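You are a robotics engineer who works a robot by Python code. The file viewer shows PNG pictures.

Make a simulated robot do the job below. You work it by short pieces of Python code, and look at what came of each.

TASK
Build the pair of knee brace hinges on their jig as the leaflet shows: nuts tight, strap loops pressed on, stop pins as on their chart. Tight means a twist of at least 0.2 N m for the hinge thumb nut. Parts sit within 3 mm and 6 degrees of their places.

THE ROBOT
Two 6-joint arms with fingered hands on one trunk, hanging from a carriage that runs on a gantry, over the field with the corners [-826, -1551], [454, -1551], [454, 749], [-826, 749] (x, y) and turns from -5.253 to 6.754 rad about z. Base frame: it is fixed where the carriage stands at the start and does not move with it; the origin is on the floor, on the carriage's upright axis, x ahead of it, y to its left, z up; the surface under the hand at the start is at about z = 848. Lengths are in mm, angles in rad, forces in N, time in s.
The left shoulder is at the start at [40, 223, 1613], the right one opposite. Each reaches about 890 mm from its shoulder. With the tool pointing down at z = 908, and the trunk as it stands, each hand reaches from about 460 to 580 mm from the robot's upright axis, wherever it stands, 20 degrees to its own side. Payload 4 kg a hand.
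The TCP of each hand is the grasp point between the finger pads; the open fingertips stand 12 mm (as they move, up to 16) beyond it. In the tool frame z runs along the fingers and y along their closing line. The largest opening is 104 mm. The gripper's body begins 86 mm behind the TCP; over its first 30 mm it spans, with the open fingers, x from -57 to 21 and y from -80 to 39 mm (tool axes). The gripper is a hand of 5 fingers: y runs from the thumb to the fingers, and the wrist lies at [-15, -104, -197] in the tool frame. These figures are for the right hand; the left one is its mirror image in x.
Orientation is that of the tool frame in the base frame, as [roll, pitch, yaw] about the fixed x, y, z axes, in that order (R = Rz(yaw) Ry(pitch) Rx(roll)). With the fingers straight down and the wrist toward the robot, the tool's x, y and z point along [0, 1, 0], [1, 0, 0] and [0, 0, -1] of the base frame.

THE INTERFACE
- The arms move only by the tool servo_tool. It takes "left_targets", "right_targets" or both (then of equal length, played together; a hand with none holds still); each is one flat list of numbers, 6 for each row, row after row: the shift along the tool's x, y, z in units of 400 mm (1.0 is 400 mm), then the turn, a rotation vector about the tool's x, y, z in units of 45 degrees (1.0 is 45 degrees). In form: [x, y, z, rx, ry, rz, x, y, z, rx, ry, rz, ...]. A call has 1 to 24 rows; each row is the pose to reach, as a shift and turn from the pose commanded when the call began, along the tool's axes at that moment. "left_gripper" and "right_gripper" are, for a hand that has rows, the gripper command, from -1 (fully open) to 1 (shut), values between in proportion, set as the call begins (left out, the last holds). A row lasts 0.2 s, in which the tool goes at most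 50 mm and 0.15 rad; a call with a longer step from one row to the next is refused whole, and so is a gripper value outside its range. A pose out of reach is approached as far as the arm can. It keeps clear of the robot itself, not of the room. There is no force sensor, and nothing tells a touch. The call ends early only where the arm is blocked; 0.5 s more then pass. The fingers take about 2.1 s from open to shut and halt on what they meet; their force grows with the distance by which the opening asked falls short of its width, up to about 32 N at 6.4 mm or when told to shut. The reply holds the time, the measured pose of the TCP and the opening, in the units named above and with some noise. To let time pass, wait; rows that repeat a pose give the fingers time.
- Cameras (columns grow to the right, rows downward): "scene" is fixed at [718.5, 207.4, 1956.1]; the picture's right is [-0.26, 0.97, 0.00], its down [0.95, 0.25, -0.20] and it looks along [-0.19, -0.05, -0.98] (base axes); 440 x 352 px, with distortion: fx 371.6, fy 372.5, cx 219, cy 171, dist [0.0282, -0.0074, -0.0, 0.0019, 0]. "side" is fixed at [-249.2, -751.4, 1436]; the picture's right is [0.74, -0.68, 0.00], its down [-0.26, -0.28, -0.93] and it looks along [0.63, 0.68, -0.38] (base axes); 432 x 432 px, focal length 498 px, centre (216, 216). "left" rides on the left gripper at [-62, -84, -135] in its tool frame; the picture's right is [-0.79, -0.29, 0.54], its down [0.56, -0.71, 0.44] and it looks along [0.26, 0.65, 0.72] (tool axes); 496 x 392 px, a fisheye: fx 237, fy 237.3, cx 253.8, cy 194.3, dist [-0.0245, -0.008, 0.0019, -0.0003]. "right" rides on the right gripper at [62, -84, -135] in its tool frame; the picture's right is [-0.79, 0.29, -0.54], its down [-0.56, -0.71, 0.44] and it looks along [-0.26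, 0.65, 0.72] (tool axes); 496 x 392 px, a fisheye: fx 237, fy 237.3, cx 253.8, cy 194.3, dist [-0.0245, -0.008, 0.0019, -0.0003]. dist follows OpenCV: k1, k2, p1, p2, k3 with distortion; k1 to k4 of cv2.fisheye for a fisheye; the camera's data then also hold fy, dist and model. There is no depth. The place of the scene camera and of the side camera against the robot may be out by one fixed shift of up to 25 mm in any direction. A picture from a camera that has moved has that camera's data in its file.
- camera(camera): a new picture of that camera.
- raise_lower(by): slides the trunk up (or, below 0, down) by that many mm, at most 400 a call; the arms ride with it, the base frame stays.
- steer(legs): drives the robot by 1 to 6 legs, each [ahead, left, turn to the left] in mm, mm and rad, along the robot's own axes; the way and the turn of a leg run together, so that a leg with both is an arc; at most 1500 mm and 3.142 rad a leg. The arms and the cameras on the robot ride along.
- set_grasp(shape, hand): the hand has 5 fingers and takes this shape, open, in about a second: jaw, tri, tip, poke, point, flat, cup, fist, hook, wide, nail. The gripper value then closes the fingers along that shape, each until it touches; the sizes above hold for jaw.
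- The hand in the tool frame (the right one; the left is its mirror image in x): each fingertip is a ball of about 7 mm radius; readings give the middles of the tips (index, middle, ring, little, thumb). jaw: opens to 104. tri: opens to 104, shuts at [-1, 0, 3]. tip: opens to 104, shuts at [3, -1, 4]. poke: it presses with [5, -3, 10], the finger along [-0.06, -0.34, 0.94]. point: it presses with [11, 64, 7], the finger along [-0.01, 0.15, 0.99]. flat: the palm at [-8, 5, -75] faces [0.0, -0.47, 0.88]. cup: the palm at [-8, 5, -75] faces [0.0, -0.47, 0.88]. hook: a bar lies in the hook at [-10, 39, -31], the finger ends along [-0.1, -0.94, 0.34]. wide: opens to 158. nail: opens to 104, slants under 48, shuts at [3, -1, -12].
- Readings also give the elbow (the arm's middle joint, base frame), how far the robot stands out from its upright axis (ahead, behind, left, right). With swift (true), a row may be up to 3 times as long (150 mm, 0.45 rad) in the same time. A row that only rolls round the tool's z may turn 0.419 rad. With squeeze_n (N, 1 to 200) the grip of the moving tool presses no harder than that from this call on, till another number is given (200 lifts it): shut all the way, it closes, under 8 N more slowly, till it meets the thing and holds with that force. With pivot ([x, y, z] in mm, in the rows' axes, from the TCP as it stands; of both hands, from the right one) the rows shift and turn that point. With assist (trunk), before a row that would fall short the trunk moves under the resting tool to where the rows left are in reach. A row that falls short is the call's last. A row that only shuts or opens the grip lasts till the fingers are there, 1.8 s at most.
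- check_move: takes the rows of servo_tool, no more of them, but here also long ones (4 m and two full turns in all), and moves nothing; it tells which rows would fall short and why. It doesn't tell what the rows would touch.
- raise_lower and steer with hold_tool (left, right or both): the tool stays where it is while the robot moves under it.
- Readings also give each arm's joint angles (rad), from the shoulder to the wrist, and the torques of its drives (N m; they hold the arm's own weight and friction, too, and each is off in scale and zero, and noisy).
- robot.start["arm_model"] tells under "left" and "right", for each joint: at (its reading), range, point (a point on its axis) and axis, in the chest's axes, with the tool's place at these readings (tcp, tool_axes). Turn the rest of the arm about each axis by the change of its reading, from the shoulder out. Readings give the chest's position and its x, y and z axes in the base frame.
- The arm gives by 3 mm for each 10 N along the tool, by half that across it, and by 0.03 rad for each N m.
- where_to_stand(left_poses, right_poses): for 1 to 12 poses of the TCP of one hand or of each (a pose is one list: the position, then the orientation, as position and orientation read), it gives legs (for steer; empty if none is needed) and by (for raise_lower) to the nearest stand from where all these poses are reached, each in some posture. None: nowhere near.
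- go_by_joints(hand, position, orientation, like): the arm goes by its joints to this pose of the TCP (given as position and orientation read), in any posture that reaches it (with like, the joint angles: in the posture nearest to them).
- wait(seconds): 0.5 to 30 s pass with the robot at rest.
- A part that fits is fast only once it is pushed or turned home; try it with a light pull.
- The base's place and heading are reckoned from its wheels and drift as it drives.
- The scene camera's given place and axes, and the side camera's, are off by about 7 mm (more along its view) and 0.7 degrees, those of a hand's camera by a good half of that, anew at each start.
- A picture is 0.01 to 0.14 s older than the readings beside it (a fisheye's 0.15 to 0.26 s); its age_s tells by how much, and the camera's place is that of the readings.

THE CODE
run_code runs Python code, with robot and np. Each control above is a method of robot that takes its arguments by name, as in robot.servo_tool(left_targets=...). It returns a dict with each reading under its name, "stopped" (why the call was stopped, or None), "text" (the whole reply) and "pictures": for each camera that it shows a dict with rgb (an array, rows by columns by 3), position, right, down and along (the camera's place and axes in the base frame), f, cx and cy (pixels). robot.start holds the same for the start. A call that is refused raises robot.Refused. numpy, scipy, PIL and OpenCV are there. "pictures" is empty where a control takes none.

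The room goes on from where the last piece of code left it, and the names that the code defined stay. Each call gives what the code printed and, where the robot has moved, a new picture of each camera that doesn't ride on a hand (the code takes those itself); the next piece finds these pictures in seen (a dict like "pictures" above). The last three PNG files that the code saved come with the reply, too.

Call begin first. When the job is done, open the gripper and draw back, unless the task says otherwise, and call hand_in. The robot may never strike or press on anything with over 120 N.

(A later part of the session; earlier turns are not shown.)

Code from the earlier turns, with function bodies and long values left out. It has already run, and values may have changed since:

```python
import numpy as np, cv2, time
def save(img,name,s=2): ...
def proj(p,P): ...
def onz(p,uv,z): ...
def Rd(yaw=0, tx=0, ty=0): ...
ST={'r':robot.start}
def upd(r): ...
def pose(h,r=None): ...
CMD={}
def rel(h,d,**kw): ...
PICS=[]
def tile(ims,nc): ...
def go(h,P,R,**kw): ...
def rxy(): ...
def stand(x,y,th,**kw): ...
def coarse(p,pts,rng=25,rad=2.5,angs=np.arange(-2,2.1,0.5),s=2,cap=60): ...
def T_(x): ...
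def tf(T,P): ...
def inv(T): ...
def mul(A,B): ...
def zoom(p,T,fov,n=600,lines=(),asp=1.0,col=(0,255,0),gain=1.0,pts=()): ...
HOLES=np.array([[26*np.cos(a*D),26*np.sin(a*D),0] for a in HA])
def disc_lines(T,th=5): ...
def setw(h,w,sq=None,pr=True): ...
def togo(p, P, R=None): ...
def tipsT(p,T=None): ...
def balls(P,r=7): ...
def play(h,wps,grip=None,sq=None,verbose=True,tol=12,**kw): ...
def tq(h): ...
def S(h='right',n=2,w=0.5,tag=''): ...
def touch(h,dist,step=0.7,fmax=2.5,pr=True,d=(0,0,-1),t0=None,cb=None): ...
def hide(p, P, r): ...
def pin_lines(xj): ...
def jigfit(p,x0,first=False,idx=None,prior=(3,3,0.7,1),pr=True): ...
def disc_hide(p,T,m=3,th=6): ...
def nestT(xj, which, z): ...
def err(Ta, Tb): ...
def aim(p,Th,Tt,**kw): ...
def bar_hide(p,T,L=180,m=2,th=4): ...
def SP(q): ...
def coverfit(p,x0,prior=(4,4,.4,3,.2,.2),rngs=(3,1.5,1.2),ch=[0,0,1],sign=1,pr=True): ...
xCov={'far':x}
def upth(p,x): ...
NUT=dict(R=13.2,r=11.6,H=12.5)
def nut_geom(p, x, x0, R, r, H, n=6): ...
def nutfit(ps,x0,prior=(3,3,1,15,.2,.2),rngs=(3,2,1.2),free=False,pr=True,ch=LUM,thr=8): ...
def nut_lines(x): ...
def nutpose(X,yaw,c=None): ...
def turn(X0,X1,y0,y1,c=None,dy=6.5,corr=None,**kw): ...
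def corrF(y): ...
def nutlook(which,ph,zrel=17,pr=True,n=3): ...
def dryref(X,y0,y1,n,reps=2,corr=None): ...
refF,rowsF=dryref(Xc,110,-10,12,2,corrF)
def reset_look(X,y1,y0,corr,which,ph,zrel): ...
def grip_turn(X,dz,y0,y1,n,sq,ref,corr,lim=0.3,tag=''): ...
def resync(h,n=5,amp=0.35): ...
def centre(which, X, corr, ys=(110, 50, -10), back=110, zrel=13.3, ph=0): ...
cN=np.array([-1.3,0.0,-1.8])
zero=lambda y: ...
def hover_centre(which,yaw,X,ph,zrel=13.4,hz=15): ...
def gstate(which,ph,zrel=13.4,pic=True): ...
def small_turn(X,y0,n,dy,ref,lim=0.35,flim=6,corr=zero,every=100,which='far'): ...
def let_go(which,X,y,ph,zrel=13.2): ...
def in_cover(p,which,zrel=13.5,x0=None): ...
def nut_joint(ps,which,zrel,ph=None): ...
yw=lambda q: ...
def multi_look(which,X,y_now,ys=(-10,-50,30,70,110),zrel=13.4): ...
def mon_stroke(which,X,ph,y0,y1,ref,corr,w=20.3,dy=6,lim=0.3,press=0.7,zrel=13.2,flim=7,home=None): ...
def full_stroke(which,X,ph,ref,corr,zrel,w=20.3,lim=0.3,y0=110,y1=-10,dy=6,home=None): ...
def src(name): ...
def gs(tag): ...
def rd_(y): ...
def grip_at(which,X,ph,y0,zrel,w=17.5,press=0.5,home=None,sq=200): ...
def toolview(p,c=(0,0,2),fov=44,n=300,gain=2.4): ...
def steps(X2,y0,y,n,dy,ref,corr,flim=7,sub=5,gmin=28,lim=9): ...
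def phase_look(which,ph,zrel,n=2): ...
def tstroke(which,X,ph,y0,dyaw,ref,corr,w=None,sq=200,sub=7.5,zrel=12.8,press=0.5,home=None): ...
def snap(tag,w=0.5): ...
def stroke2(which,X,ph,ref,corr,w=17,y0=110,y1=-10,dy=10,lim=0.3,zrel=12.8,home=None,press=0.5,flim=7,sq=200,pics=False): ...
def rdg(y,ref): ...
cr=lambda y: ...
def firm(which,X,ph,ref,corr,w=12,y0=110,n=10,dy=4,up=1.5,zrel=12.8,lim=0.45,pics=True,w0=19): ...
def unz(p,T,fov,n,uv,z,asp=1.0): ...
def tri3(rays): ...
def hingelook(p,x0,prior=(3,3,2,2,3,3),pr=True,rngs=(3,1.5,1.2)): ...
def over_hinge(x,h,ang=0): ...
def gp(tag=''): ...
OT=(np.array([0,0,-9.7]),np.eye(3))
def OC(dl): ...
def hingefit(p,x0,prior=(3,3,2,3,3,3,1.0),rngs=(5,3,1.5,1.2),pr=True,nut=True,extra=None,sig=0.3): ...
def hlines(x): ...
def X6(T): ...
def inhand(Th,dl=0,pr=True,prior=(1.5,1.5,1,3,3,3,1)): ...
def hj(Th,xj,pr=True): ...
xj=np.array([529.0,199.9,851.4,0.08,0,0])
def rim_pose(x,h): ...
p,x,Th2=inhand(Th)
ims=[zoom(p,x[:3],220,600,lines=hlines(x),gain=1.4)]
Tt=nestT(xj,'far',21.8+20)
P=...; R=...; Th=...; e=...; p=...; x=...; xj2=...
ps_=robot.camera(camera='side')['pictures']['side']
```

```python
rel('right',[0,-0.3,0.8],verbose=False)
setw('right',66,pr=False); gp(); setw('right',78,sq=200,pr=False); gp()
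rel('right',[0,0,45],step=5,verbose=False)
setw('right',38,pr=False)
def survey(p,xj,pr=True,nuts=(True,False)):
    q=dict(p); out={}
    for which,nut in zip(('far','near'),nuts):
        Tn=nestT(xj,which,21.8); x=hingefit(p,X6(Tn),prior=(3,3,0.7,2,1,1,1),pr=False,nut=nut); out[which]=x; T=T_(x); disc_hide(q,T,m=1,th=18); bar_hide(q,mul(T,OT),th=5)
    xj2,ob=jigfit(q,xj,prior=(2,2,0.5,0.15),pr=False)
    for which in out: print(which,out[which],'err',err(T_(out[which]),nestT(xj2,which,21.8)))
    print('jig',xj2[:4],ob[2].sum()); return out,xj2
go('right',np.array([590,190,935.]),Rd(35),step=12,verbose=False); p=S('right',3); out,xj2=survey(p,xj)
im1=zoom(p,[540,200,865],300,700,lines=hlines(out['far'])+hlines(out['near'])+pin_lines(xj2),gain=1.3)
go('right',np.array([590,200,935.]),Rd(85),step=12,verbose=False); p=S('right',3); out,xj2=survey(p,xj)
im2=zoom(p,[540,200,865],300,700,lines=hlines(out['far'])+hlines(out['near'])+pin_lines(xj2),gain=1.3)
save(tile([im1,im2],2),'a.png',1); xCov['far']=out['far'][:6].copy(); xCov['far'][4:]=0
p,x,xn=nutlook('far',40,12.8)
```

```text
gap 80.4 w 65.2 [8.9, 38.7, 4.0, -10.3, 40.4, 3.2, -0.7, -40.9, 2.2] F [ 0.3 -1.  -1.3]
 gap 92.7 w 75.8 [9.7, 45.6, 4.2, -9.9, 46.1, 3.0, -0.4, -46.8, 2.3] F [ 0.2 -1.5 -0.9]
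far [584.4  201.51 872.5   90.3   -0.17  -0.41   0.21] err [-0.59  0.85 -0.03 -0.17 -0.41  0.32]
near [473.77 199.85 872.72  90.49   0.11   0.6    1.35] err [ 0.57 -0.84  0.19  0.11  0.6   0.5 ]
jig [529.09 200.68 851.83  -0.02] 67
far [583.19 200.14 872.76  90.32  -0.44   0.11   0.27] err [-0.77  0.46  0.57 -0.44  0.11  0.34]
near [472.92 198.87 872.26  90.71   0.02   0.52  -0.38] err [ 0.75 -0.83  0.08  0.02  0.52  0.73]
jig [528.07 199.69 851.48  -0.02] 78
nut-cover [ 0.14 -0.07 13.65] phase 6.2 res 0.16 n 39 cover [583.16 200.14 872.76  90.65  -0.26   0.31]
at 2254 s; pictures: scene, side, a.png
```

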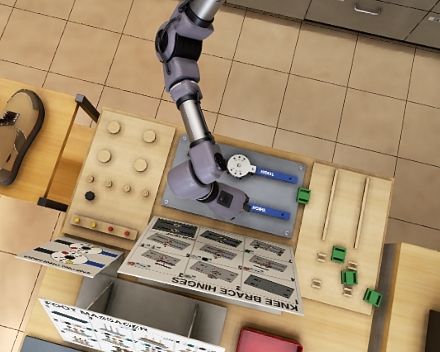

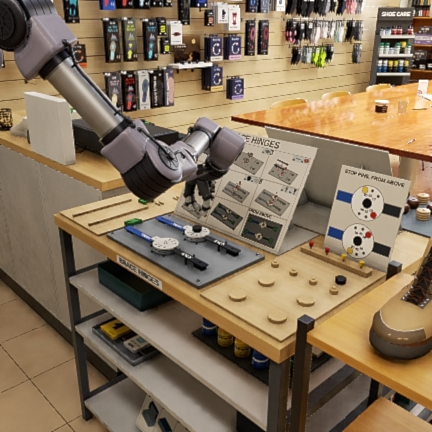

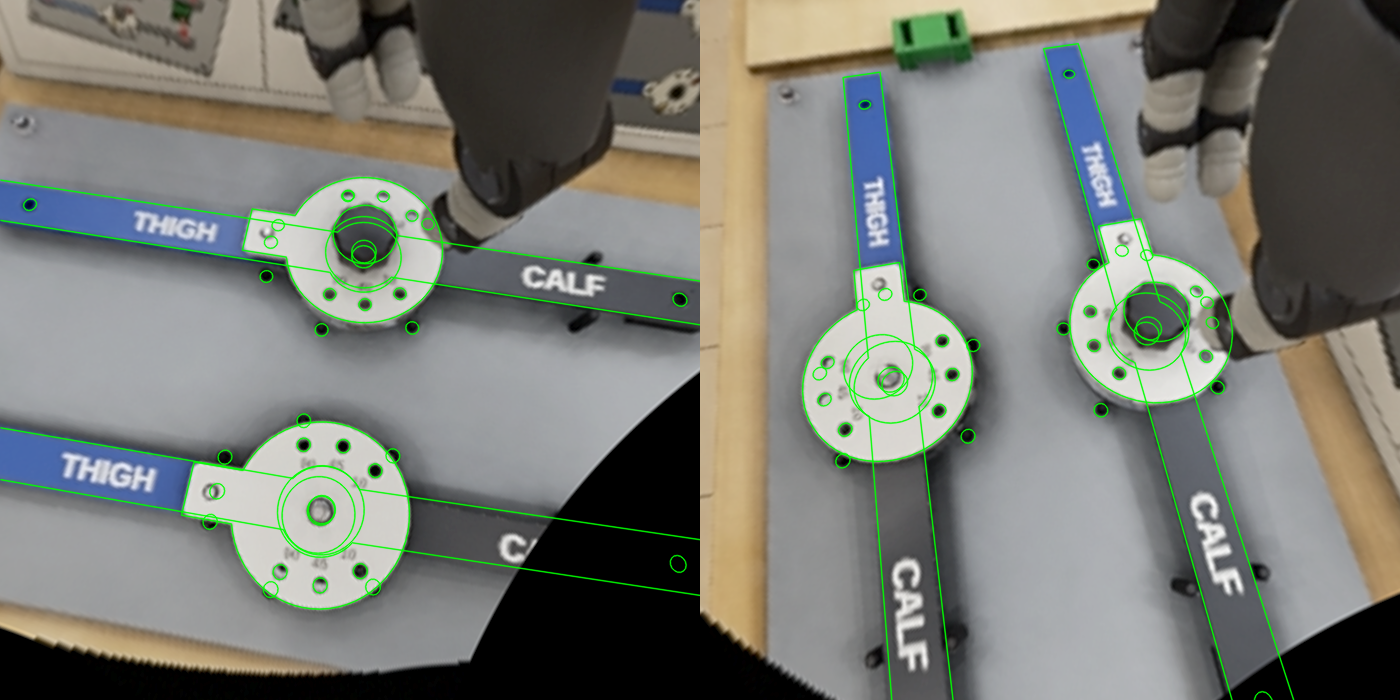

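```python
go('right',np.array([585,200,950.]),Rd(15,-1.3),step=20,verbose=False)
src('drive'); src('ch_at'); src('rxy'); print(rxy())
a=rxy(); stand(a[0],-89,a[2]); print(rxy(),pose('right')[0]); a=rxy(); stand(85,-89,a[2]); print(rxy(),pose('right')[0],CMD['right'][0])
p=S('right',3); save(p['rgb'],'a.png',2)
```

```text
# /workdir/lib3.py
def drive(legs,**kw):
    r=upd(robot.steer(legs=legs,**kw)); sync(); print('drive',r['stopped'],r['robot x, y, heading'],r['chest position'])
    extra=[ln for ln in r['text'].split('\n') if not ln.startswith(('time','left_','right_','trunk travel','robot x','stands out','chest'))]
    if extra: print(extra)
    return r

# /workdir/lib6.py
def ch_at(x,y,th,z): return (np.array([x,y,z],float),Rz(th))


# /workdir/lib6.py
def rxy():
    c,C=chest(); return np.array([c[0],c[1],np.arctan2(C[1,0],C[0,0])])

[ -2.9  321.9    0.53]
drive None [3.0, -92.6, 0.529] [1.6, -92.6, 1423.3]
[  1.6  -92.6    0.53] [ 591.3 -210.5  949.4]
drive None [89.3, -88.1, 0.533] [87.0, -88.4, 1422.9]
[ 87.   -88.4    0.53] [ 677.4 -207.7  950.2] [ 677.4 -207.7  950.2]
at 2261 s; pictures: scene, side, a.png
```

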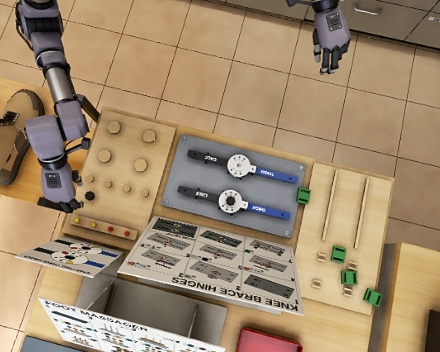

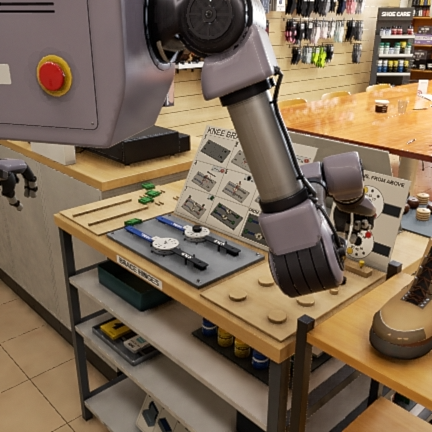

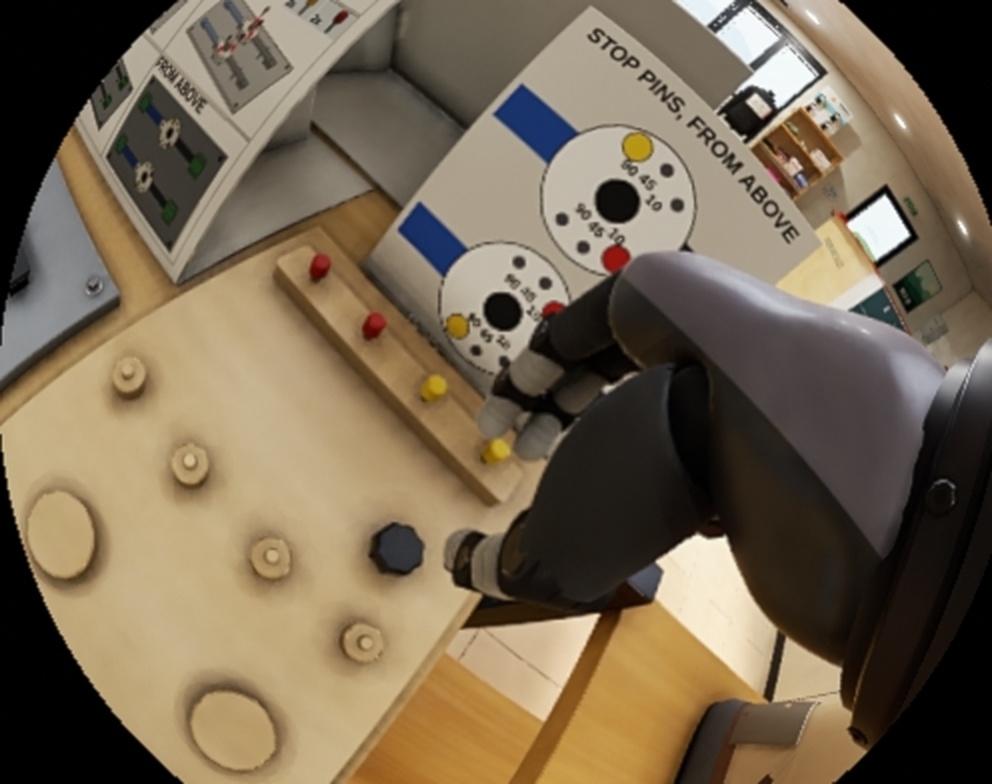

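```python
print(ST['r']['right_elbow'])
X0=onz(p,np.array([198.5,272.5]),860.8); print(X0); pN=[p]
go('right',np.array([X0[0]-3,X0[1]+3,905.]),Rd(15,-1.3),step=12,verbose=False); pN.append(S('right',3)); print(ST['r']['right_elbow'])
go('right',np.array([X0[0]-3,X0[1]+3,905.]),Rd(50,-1.3),step=12,verbose=False); pN.append(S('right',3))
go('right',np.array([X0[0]-3,X0[1]+3,905.]),Rd(15,-1.3),step=12,verbose=False)
best=None
for ph in (0,15,30):
    xN,ob=nutfit(pN,[X0[0],X0[1],860.8,ph,0,0],prior=(3,3,1,15,.2,.2))
    sc=np.concatenate([np.minimum(0.6,np.abs(((proj(pp,nut_geom(pp,xN,xN,*NUT.values())[0])-u)*nn).sum(1))[ok]) for pp,u,ok,nn in ob]).mean()
    if best is None or sc<best[0]: best=(sc,xN)
xN=best[1]; print(best)
save(tile([zoom(q,xN[:3]-[0,0,5],70,400,lines=nut_lines(T_(xN)) if True else [],gain=1.5) for q in pN],3),'a.png',1)
```

```text
[293.2, -379.8, 1106.0]
[ 670.73 -207.9   860.8 ]
[271.7, -364.8, 1095.4]
edge [ 669.68 -209.18  863.3     8.96    0.      0.01] n 97 med 0.16 inl 0.79 sd [0.18 0.08 0.33 1.05 0.2  0.2 ]
edge [ 669.69 -209.24  863.3     8.89   -0.      0.02] n 97 med 0.16 inl 0.79 sd [0.18 0.08 0.34 1.05 0.2  0.2 ]
edge [ 670.32 -209.11  861.29   25.55   -0.      0.  ] n 75 med 0.62 inl 0.33 sd [0.3  0.13 0.54 1.55 0.2  0.2 ]
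(np.float64(0.23914140184476596), array([ 669.69, -209.24,  863.3 ,    8.89,   -0.  ,    0.02]))
Traceback (most recent call last):
  File "code267", line 12, in <module>
    save(tile([zoom(q,xN[:3]-[0,0,5],70,400,lines=nut_lines(T_(xN)) if True else [],gain=1.5) for q in pN],3),'a.png',1)
                                                  ~~~~~~~~~^^^^^^^^
  File "code200", line 18, in nut_lines
    T=T_([x[0],x[1],x[2],0,x[4],x[5]]); P=nut_ring(x[3],NUT['R'],NUT['r'],6); P=np.r_[P,P[:1]]; return [tf(T,P),tf(T,P-[0,0,NUT['H']])]
                    ~^^^
IndexError: tuple index out of range
at 2267 s; pictures: scene, side
```

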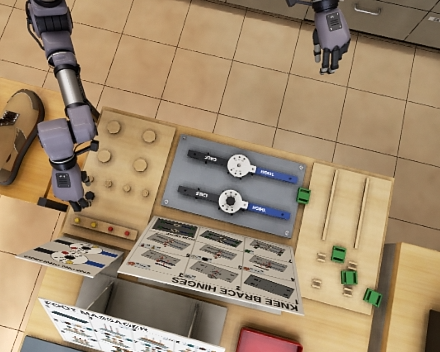

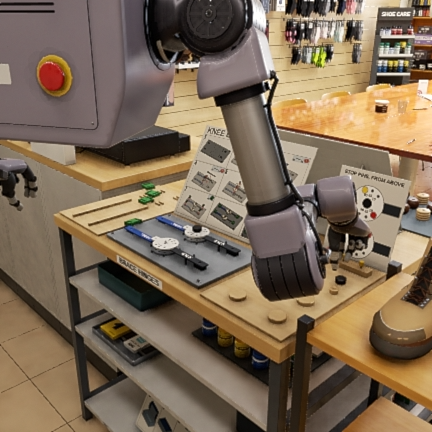

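```python
resync('right'); R=Rd(15,-1.3); off=R@np.array([-1.2,-0.8,0]); x=xN.copy(); Ps=[]; p=S('right',2); ztop=861.5
x,ob=nutfit([p],[*x[:2],ztop,x[3],0,0],prior=(3,3,1.5,5,.2,.2))
for dz in (20,16,15):
    Pc,_=togo(p,np.r_[x[:2],ztop]-off,R); go('right',Pc+[0,0,dz],R,step=8,verbose=False)
    p=S('right',3); x,ob=nutfit([p],[*x[:2],ztop,x[3],0,0],prior=(3,3,.3,5,.2,.2)); Pc,_=togo(p,np.r_[x[:2],ztop]-off,R); Ps.append(Pc)
Pg=np.mean(Ps,0); print(np.array(Ps))
go('right',Pg+[0,0,4],R,step=4,verbose=False); hit=touch('right',8,0.7,2.2)
p=S('right',2); x,ob=nutfit([p],[*x[:2],ztop,x[3],0,0],prior=(3,3,1.5,5,.2,.2)); print('in tool',tf(inv(p['T']),x[:3]))
save(zoom(p,x[:3]-[0,0,5],90,600,lines=nut_lines(x)+balls(tipsT(p)[[0,1,4]]),gain=1.5),'a.png',1)
```

```text
resync [0.47 0.   0.37] [ 0.22  0.06 -0.03]
edge [ 671.61 -210.2   861.08    8.97   -0.      0.  ] n 30 med 0.12 inl 1.00 sd [0.47 0.2  0.83 1.54 0.2  0.2 ]
edge [ 671.61 -210.    861.45    8.87    0.      0.  ] n 29 med 0.09 inl 1.00 sd [0.2  0.13 0.28 1.44 0.2  0.2 ]
edge [ 671.9  -210.32  861.4     7.95    0.      0.01] n 30 med 0.17 inl 1.00 sd [0.21 0.13 0.28 1.46 0.2  0.2 ]
edge [ 671.78 -210.29  861.41    8.76   -0.      0.02] n 31 med 0.12 inl 0.97 sd [0.21 0.13 0.28 1.44 0.2  0.2 ]
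[[ 671.8  -209.54  862.26]
 [ 672.6  -209.56  862.57]
 [ 673.24 -209.45  861.8 ]]
touch 865.5:-1.8 864.8:1.8 864.1:1.0 863.4:-0.0 862.7:-0.7 862.0:-1.1 861.3:0.0 860.6:-0.8 859.9:1.6 859.2:4.2 F [-0.84 -0.45  4.16] read [ 673.4 -208.9  861. ] HIT
edge [ 672.47 -209.94  860.35    8.77    0.01    0.01] n 22 med 0.16 inl 0.95 sd [0.49 0.2  0.69 1.65 0.2  0.2 ]
in tool [-1.41 -0.56  0.2 ]
at 2278 s; pictures: scene, side, a.png
```

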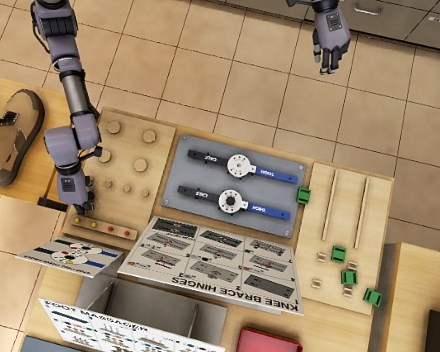

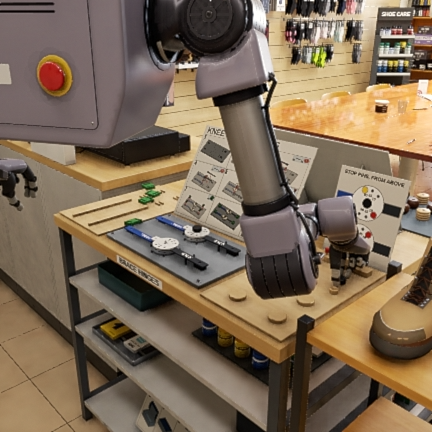

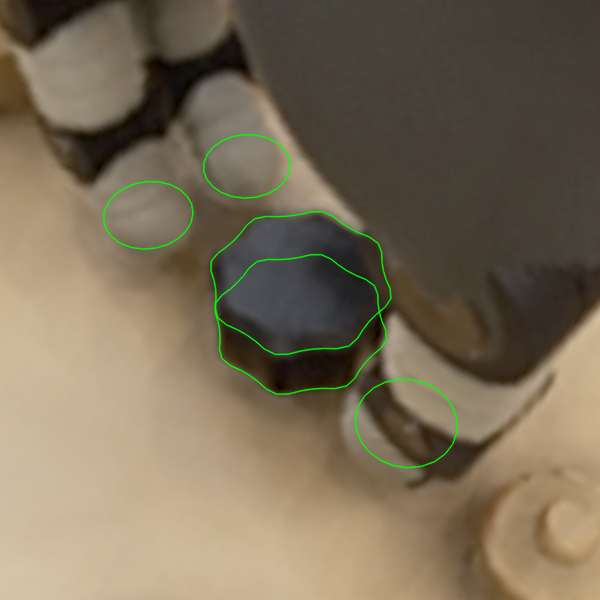

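```python
rel('right',[0,0,0.8],verbose=False); t0=tq('right')
setw('right',31,sq=6,pr=False); gp()
play('right',[CMD['right']],grip=1,sq=6,verbose=False); upd(robot.wait(seconds=0.8)); gp()
rel('right',[0,0,20],step=5,verbose=False); gp()
def nut_in(ph,c0=(-1,-2,-1),prior=(3,3,1.0,10,2,2)):
    p=S('right',3); x2,ob=nutfit([p],[*tf(p['T'],c0),ph,0,0],prior=prior); c=tf(inv(p['T']),x2[:3]); print('in tool',c); return p,x2,c
p,x2,cH=nut_in(8.8)
save(zoom(p,x2[:3]-[0,0,5],70,600,lines=nut_lines(x2),gain=1.5),'a.png',1)
```

```text
gap 49.1 w 32.1 [8.8, 23.5, 4.5, -9.8, 23.1, 3.9, -0.4, -25.8, 3.1] F [1.5 0.8 0.2]
 gap 33.9 w 17.0 [7.4, 14.2, 4.5, -10.0, 14.4, 4.2, 0.3, -19.6, 3.0] F [-1.9 -0.5  3.1]
 gap 34.1 w 17.3 [7.4, 14.2, 4.5, -8.9, 14.8, 4.0, 0.3, -19.6, 3.0] F [ 0.2  0.1 -0.9]
edge [ 670.65 -208.89  880.      3.79    0.3     0.03] n 9 med 0.13 inl 1.00 sd [0.66 0.37 0.98 2.84 1.98 1.99]
in tool [-0.88 -1.58 -1.01]
at 2284 s; pictures: scene, side, a.png
```

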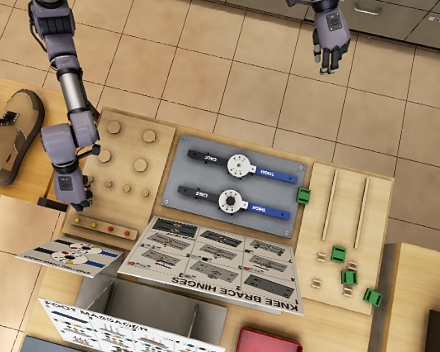

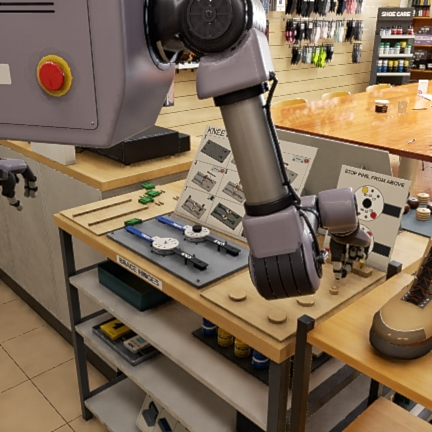

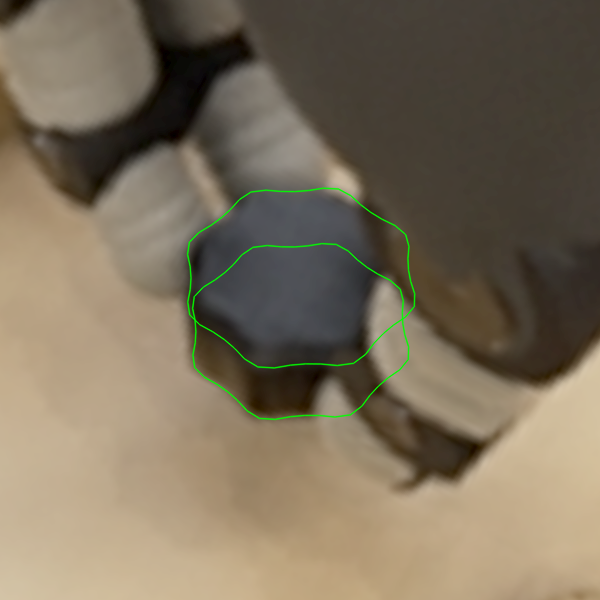

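```python
go('right',CMD['right'][0]+[0,0,60],CMD['right'][1],step=15,verbose=False); gp()
a=rxy(); stand(-117,a[1],a[2]); a=rxy(); stand(-117,321,a[2]); print(rxy(),pose('right')[0]); gp()
go('right',np.array([478,200,915.]),Rd(15,-1.3),step=12,verbose=False)
p=S('right',3); print(p['T'][0]); 
q=dict(p); hide(q,tf(p['T'],[[-1,-2,0],[-1,-2,6]]),17)
Xn,b=coarse(q,tf(T_(xCov['near']),HOLES),rng=14,angs=[0]); print(b)
x0=xCov['near'].copy(); x0[0]+=b[1]; x0[1]+=b[2]; x0[2]=872.5
x=hingefit(p,x0,prior=(4,4,0.5,2,.5,.5,1),nut=False,extra=lambda q: hide(q,tf(p['T'],[[-1,-2,0],[-1,-2,6]]),17))
save(zoom(p,x[:3]+[0,0,15],200,800,lines=hlines(x)[:7],gain=1.3),'a.png',1)
```

```text
gap 35.6 w 15.3 [7.4, 14.2, 4.5, -8.9, 14.8, 4.0, -0.9, -21.1, 4.8] F [-0.4  0.8 -1.2]
drive None [-109.7, -86.7, 0.532] [-112.9, -88.9, 1422.2]
drive None [-120.9, 325.4, 0.53] [-121.0, 325.5, 1422.6]
[-121.    325.5     0.54] [463.7 208.2 939.5]
 gap 35.0 w 15.3 [7.4, 14.2, 4.5, -10.4, 13.5, 3.9, -0.9, -21.1, 4.8] F [ 0.8  0.9 -2.5]
[478.21 200.89 914.45]
(np.float32(237.33327), np.float64(0.0), np.float64(1.0), 0)
hinge [473.49 199.32 872.42  90.32   0.09   0.46  -0.83] n [98, 80, 60] inl [0.86, 0.74, 0.95] sd [0.07 0.05 0.12 0.05 0.05 0.24 0.08]
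at 2292 s; pictures: scene, side, a.png
```

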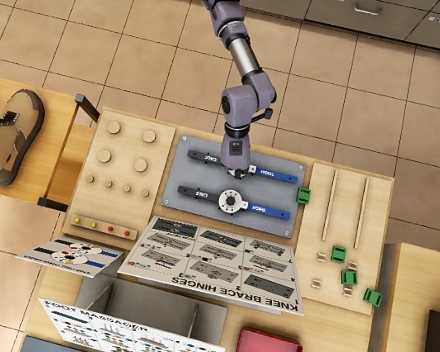

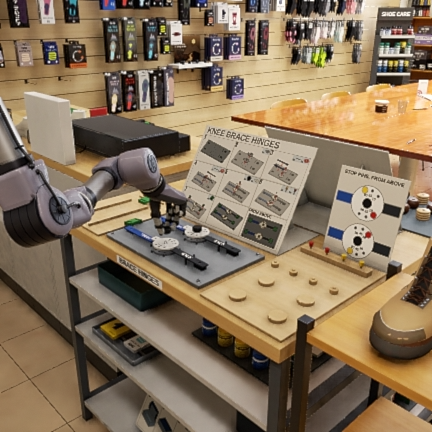

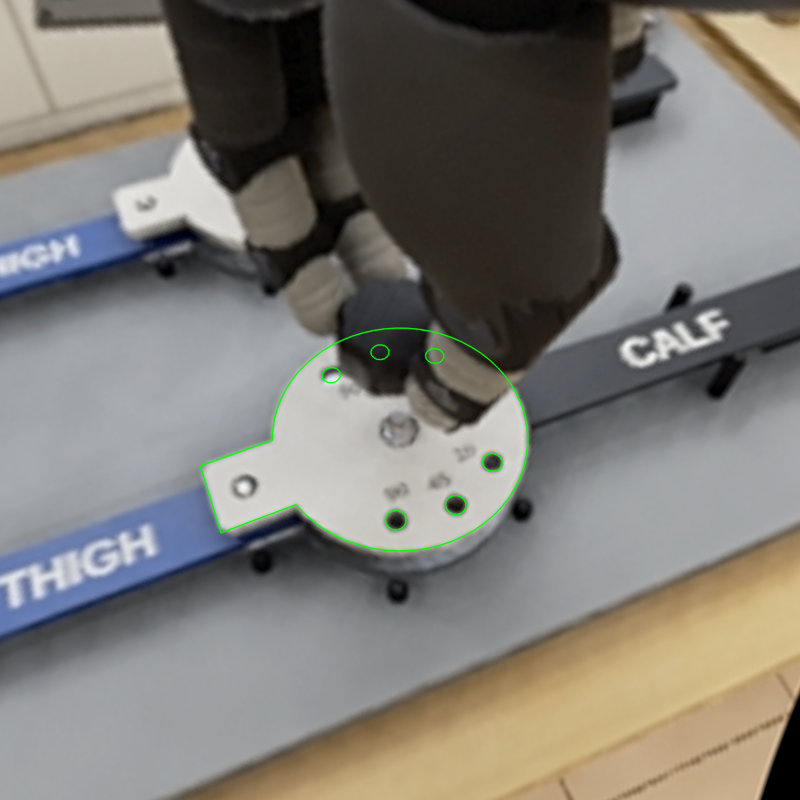

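```python
xCov['near']=np.r_[x[:4],0,0]; xCov['near'][2]=872.5
a=rxy(); stand(a[0]+6,a[1]-4,a[2]); resync('right')
cH=np.array([-1.2,-3.0,-1.0]); phH=(3.8-15)%45
def nut_over(which,yaw,cH,phH,zprior=0.6):
    p=S('right',3); x0=xCov[which]; q=dict(p); hide(q,tf(p['T'],[cH,cH+[0,0,6]]),16)
    x,ob=coverfit(q,[x0[0],x0[1],872.5,x0[3],0,0],prior=(4,4,.6,2,.5,.5),rngs=(3,1.5,1.2),pr=False)
    xn,o2=nutfit([p],[*tf(p['T'],cH),yaw+phH,0,0],prior=(2,2,zprior,6,2.5,2.5),rngs=(2.5,1.5,1.2),pr=False)
    c=tf(inv(p['T']),xn[:3]); print('in tool',c,'nut-cover',xn[:3]-x[:3],'ph',(xn[3]-yaw)%45,'tilt',xn[4:],'n',o2[0][2].sum(),'cover',x[:4])
    return p,x,xn,c
X=np.r_[xCov['near'][:2],872.5+26]; go('right',*nutpose(X,15,cH),step=6,verbose=False)
ims=[]; y=15
for y2 in (15,60,110):
    if y2!=y: turn(X,X,y,y2,c=cH)
    y=y2; p,x,xn,c=nut_over('near',y,cH,phH); ims.append(zoom(p,xn[:3]-[0,0,10],70,400,lines=nut_lines(xn)+disc_lines(T_(x)),gain=1.8))
gp(); save(tile(ims,3),'a.png',1)
```

```text
drive None [-118.6, 318.8, 0.54] [-115.2, 321.6, 1422.6]
resync [-0.27 -0.38  0.04] [ 0.13  0.02 -0.03]
in tool [-0.96 -2.05 -1.02] nut-cover [ 0.16  0.25 26.72] ph 32.41702042468542 tilt [ 0.36 -0.06] n 8 cover [473.21 199.49 872.23  90.18]
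in tool [-1.91 -5.72 -0.98] nut-cover [-0.18 -2.78 25.84] ph 36.36423282621989 tilt [-0.44 -0.03] n 7 cover [472.6  200.33 872.    90.39]
in tool [-0.99 -1.62 -1.04] nut-cover [-0.64  1.47 26.01] ph 36.08128304637302 tilt [ 0.09 -0.17] n 9 cover [473.63 198.72 872.3   90.7 ]
 gap 34.6 w 16.8 [6.8, 13.7, 4.2, -10.4, 13.5, 3.9, -0.7, -21.0, 3.0] F [  1.7   1.6 -10.1]
at 2303 s; pictures: scene, side, a.png
```

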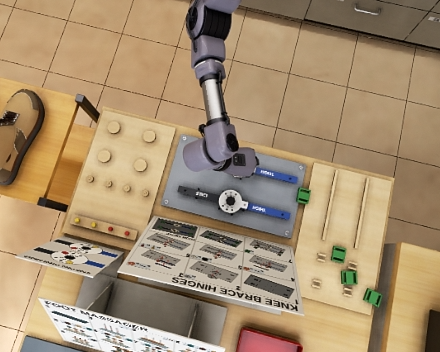

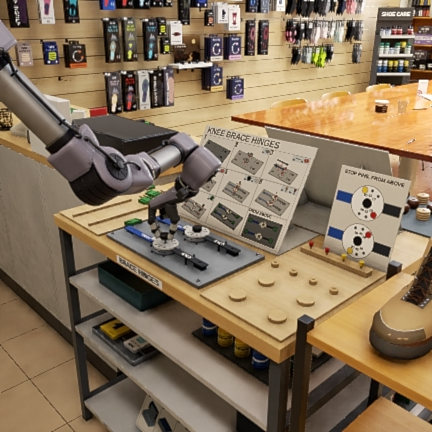

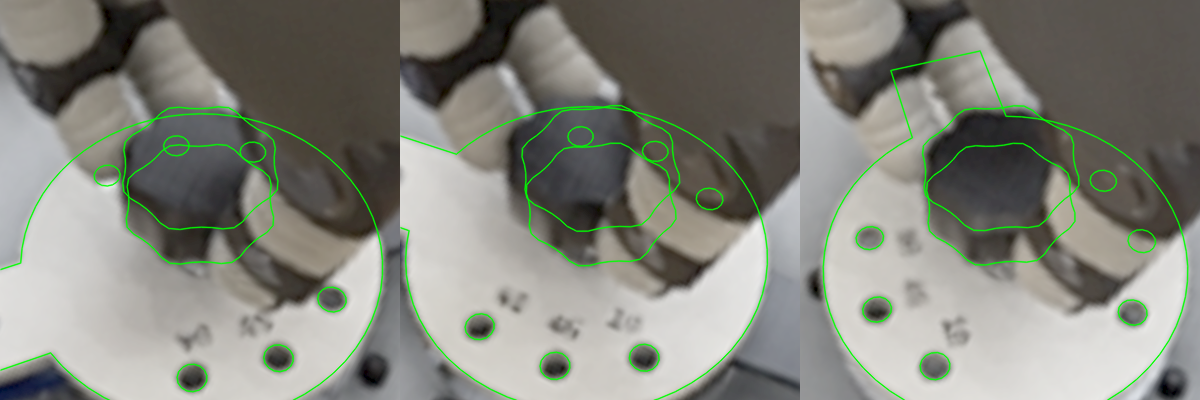

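```python
def unmask(p):
    q=dict(p); m=p['occ'].copy()
    for X in tf(p['T'],p['tips'][[0,1]]+[2,-1,-1]):
        uv=proj(p,X); cv2.circle(m,tuple(int(v) for v in uv.round()),int(12*237/np.linalg.norm(X-p['position'])),0,-1)
    q['occ']=m; return q
ims=[]
for q,yaw in zip([SP(PICS[-3]),SP(PICS[-2]),SP(PICS[-1])],(15,60,110)):
    for z0 in (-1,-2):
        xn,o2=nutfit([unmask(q)],[*tf(q['T'],[-1,-2.2,z0]),yaw+34,0,0],prior=(2,2,0.2,6,1,1),rngs=(2,1.5,1.2),pr=True); print(tf(inv(q['T']),xn[:3]))
        if z0==-1:
            u,ok=o2[0][1:3]; ims.append(zoom(q,xn[:3]-[0,0,5],44,400,lines=nut_lines(xn),gain=1.8,pts=onz(q,u[ok],xn[2])))
save(tile(ims,3),'a.png',1)
```

```text
edge [473.49 199.88 898.94  47.75  -0.01   0.01] n 23 med 0.32 inl 0.70 sd [0.22 0.15 0.2  1.91 0.96 0.93]
[-0.86 -1.9  -1.  ]
edge [472.74 199.96 899.92  46.53   0.07   0.15] n 22 med 0.15 inl 0.73 sd [0.22 0.16 0.2  1.95 0.96 0.92]
[-0.58 -2.58 -1.99]
edge [473.76 201.29 897.95  95.27  -0.08   0.  ] n 20 med 0.24 inl 0.75 sd [0.19 0.19 0.2  1.95 0.96 0.94]
[-1.2  -1.8  -0.98]
edge [473.15 200.83 898.94  94.42  -0.25   0.09] n 20 med 0.20 inl 0.70 sd [0.2  0.2  0.2  2.02 0.97 0.93]
[-0.9  -2.48 -2.  ]
edge [473.3  199.76 898.25 143.78  -0.21  -0.03] n 24 med 0.17 inl 0.75 sd [0.16 0.23 0.2  1.8  0.92 0.96]
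[-1.12 -2.13 -0.99]
edge [473.21 199.02 899.24 143.85  -0.35  -0.01] n 24 med 0.19 inl 0.75 sd [0.16 0.22 0.2  1.77 0.91 0.96]
[-0.78 -2.77 -1.99]
at 2303 s; pictures: a.png
```

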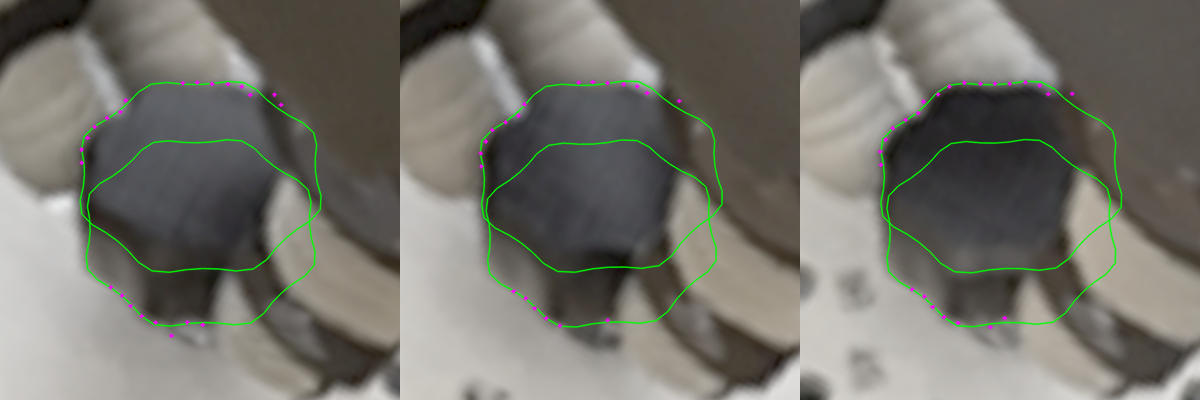

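```python
cH=np.array([-0.9,-2.2,-1.2]); phH=34
def over(which,hgt,gain=1.0):
    global X
    p=S('right',3); x0=xCov[which]; q=dict(p); hide(q,tf(p['T'],[cH,cH+[0,0,6]]),16)
    x,ob=coverfit(q,[x0[0],x0[1],872.5,x0[3],0,0],prior=(4,4,.6,2,.5,.5),rngs=(3,1.5,1.2),pr=False)
    e=tf(p['T'],cH)-x[:3]; print('nut-cover',e,'cover',x); return p,x,e
resync('right'); X=CMD['right'][0]+CMD['right'][1]@cH
for hgt in (22,20,19.5):
    p,x,e=over('near',hgt); X=X-(e-[0,0,hgt])*[1,1,1]*(1 if hgt>21 else 0.7); go('right',*nutpose(X,110,cH),step=2,verbose=False)
p,x,e=over('near',19.5); t0=tq('right')
hit=touch('right',6,0.5,2.5); gp(); p,x,e=over('near',17)
xn,o2=nutfit([unmask(p)],[*tf(p['T'],cH),110+phH,0,0],prior=(2,2,0.4,6,2,2),rngs=(2,1.5,1.2)); print(tf(inv(p['T']),xn[:3]))
save(zoom(p,xn[:3]-[0,0,10],80,700,lines=nut_lines(xn)+disc_lines(T_(x)),gain=1.8),'a.png',1)
```

```text
resync [-0.95 -0.   -0.43] [-0.26  0.19  0.09]
nut-cover [ 0.17  1.06 25.92] cover [472.6  199.95 872.41  90.54  -0.48   0.08]
nut-cover [-0.6  -0.26 21.61] cover [473.14 199.39 872.5   90.23  -0.28   0.17]
nut-cover [ 0.08  1.12 21.34] cover [473.16 199.55 872.87  90.61  -0.27  -0.1 ]
nut-cover [ 0.14 -0.64 19.19] cover [472.53 199.64 872.26  90.86  -0.38  -0.12]
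touch 890.3:-0.1 889.8:0.2 889.3:0.6 888.8:-0.2 888.3:-1.0 887.8:1.8 887.3:2.6 F [-1.59  0.11  2.63] read [471.2 199.7 888.8] HIT
 gap 30.5 w 15.5 [6.9, 13.4, 4.4, -10.0, 12.4, 3.4, -1.2, -17.6, 2.2] F [-1.5  0.   2.8]
nut-cover [ 0.38 -1.53 16.74] cover [473.02 199.87 873.14  90.35  -0.33  -0.13]
edge [473.52 199.54 889.92 141.39   0.04   0.21] n 26 med 0.18 inl 0.69 sd [0.2  0.33 0.38 1.95 1.41 1.63]
[-1.42 -1.11 -1.21]
at 2313 s; pictures: scene, side, a.png
```

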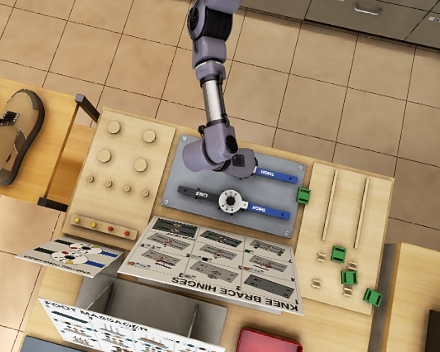

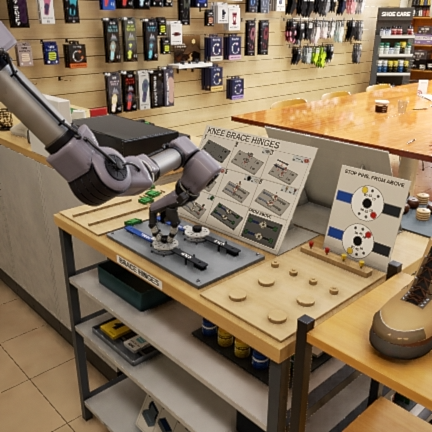

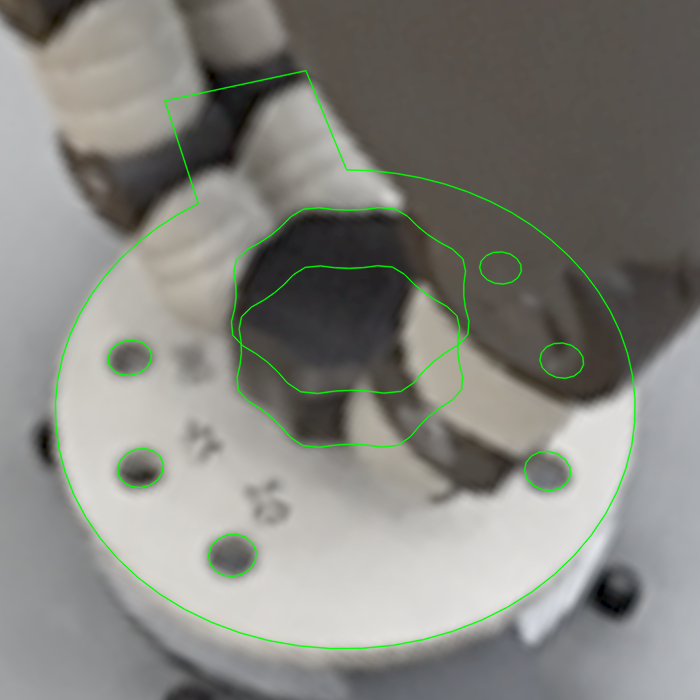

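```python
c1=np.array([-1.3,-1.3,-1.2]); X=CMD['right'][0]+CMD['right'][1]@c1; cr=lambda y: corrF(y)-corrF(110); y=110; ims=[]
for k in range(12):
    X1=X-[0,0,0.028]; turn(X,X1,y,y-10,c=c1,dy=5,corr=cr); X=X1; y-=10; W,g=rdg(y,refF); im=toolview(S('right',1,0)); ims.append(im)
    if g<27.5 or np.hypot(*W[:2])>6: print('stop'); break
save(tile(ims,4),'a.png',1)
```

```text
100.0 F [-2.3  0.3  0.3] Mz 0.14 gap 30.0 w 14.6 [7.5, 12.1, 3.4, -10.5, 13.2, 4.0, -1.8, -17.4, 2.3]
 90.0 F [-2.8 -0.3  1.7] Mz 0.11 gap 28.1 w 15.2 [6.8, 11.6, 4.0, -10.8, 12.1, 2.9, -0.5, -16.3, 3.6]
 80.0 F [-1.1  0.8  1.6] Mz -0.00 gap 29.4 w 15.9 [7.5, 12.4, 2.9, -10.8, 12.1, 2.9, -1.1, -17.1, 3.0]
 70.0 F [-2.2  0.6  2.8] Mz -0.03 gap 29.4 w 16.4 [7.5, 12.4, 2.9, -10.8, 12.1, 2.9, -1.1, -17.1, 3.0]
 60.0 F [-1.6  0.6  3.2] Mz 0.08 gap 29.9 w 15.2 [7.5, 12.4, 2.9, -10.8, 12.1, 2.9, -0.9, -17.7, 2.9]
 50.0 F [-1.6  1.   1.1] Mz -0.14 gap 29.9 w 16.2 [7.5, 12.4, 2.9, -10.8, 12.1, 2.9, -0.9, -17.7, 2.9]
 40.0 F [-0.3  1.1  0.3] Mz 0.04 gap 29.9 w 16.2 [7.5, 12.4, 2.9, -10.8, 12.1, 2.9, -0.9, -17.7, 2.9]
 30.0 F [-1.   0.8  0.5] Mz -0.08 gap 29.9 w 16.2 [7.5, 12.4, 2.9, -10.8, 12.1, 2.9, -0.9, -17.7, 2.9]
 20.0 F [-0.5  0.3 -0.1] Mz -0.13 gap 29.9 w 16.2 [7.5, 12.4, 2.9, -10.8, 12.1, 2.9, -0.9, -17.7, 2.9]
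 10.0 F [-1.5 -0.   0.5] Mz 0.01 gap 30.7 w 15.4 [7.1, 12.9, 3.4, -10.8, 12.1, 2.9, 0.1, -18.2, 2.6]
  0.0 F [-1.7 -0.   3.2] Mz 0.13 gap 30.0 w 16.0 [7.8, 11.6, 2.9, -10.8, 12.1, 2.9, 0.1, -18.2, 2.6]
-10.0 F [ 0.3  0.7 -0.3] Mz -0.00 gap 30.3 w 15.6 [7.0, 12.2, 4.3, -10.8, 12.1, 2.9, 0.1, -18.2, 2.6]
at 2323 s; pictures: scene, side, a.png
```

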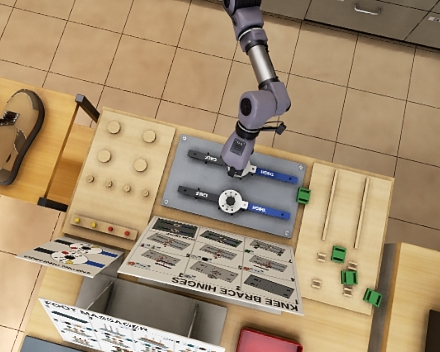

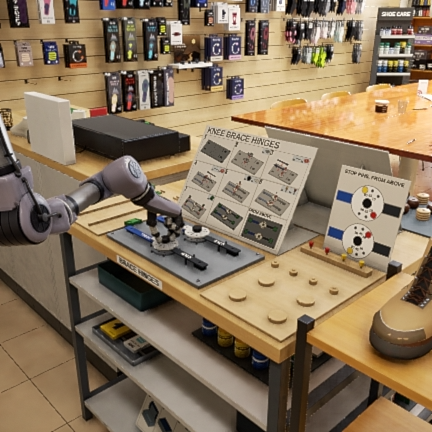

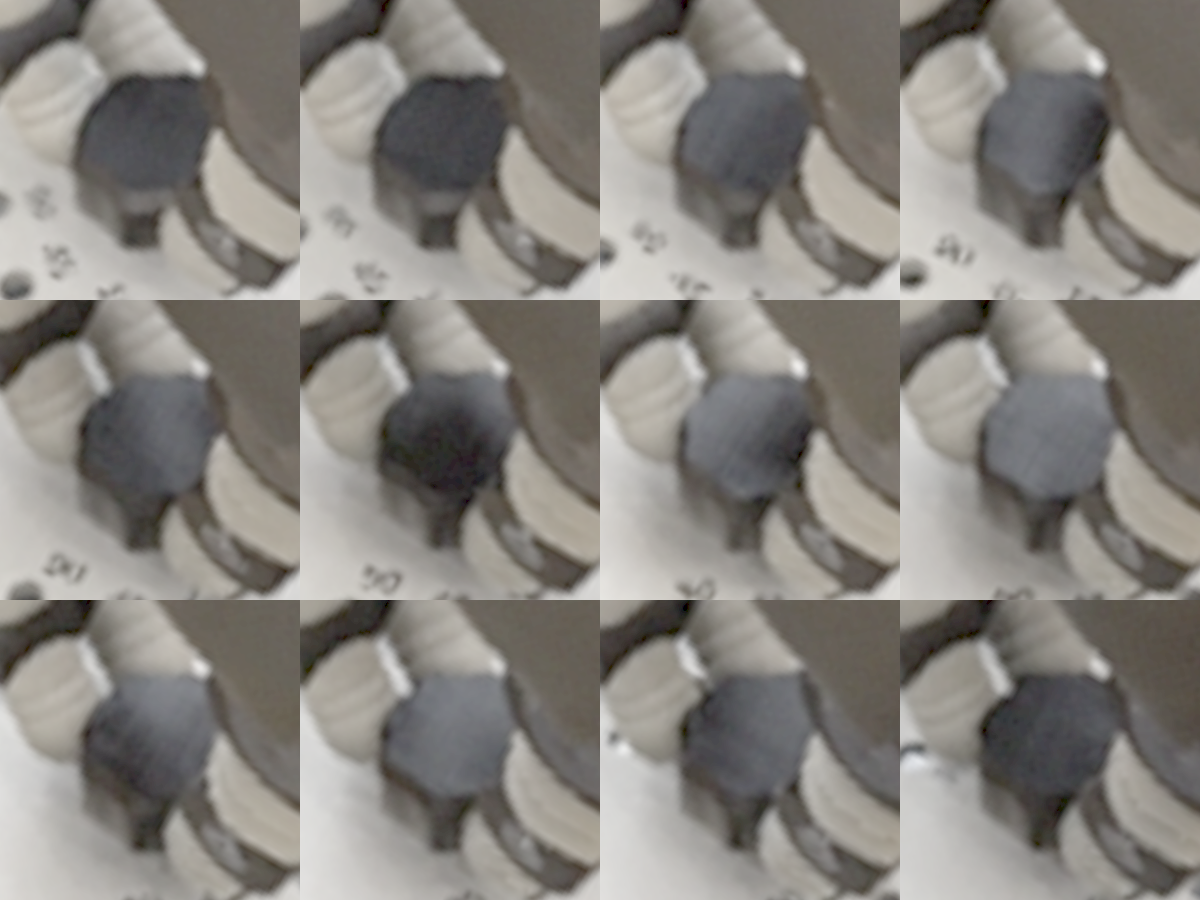

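```python
print([corrF(v) for v in (110,50,-10,-50)])
c10=cr(-10); cr2=lambda y:c10
for k in range(4):
    X1=X-[0,0,0.028]; turn(X,X1,y,y-10,c=c1,dy=5,corr=cr2); X=X1; y-=10; gp(y)
setw('right',38,sq=200,pr=False); rel('right',[0,0,16],step=4,verbose=False)
Xn_=CMD['right'][0]+CMD['right'][1]@cN-[0,0,16]
def multi(which,X,y_now,ys,zrel):
    XU=X+[0,0,17]; ps=[]; go('right',*nutpose(XU,y_now),step=6,verbose=False)
    for y_ in ys:
        if y_!=y_now: turn(XU,XU,y_now,y_)
        y_now=y_; ps.append(S('right',3))
    r=nut_joint(ps,which,zrel); print('joint',r); return ps,r
ps,r=multi('near',Xn_,y,(-50,-10,50,110),16.5)
save(tile([zoom(q,[*xCov['near'][:2],882],60,400,gain=2.0) for q in ps],2),'a.png',1)
```

```text
[array([-1.35, -1.15, -0.  ]), array([-0.8 , -0.75, -0.  ]), array([-0.25, -0.35, -0.  ]), array([ 0.12, -0.08, -0.  ])]
-20 gap 30.3 w 14.8 [7.0, 12.2, 4.3, -10.8, 12.1, 2.9, 0.1, -18.2, 2.6] F [ 6.6 -1.5 -8.2]
-30 gap 30.3 w 14.8 [7.0, 12.2, 4.3, -10.8, 12.1, 2.9, 0.1, -18.2, 2.6] F [ 5.1 -1.4 -7.8]
-40 gap 30.3 w 14.8 [7.0, 12.2, 4.3, -10.8, 12.1, 2.9, 0.1, -18.2, 2.6] F [ 7.3 -2.8 -9.3]
-50 gap 30.4 w 14.2 [7.0, 12.2, 4.3, -10.8, 12.1, 2.9, -0.8, -18.3, 3.1] F [ 6.9 -3.5 -9.9]
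joint [-0.22  0.11 15.84 33.27  0.24]
at 2339 s; pictures: scene, side, a.png
```

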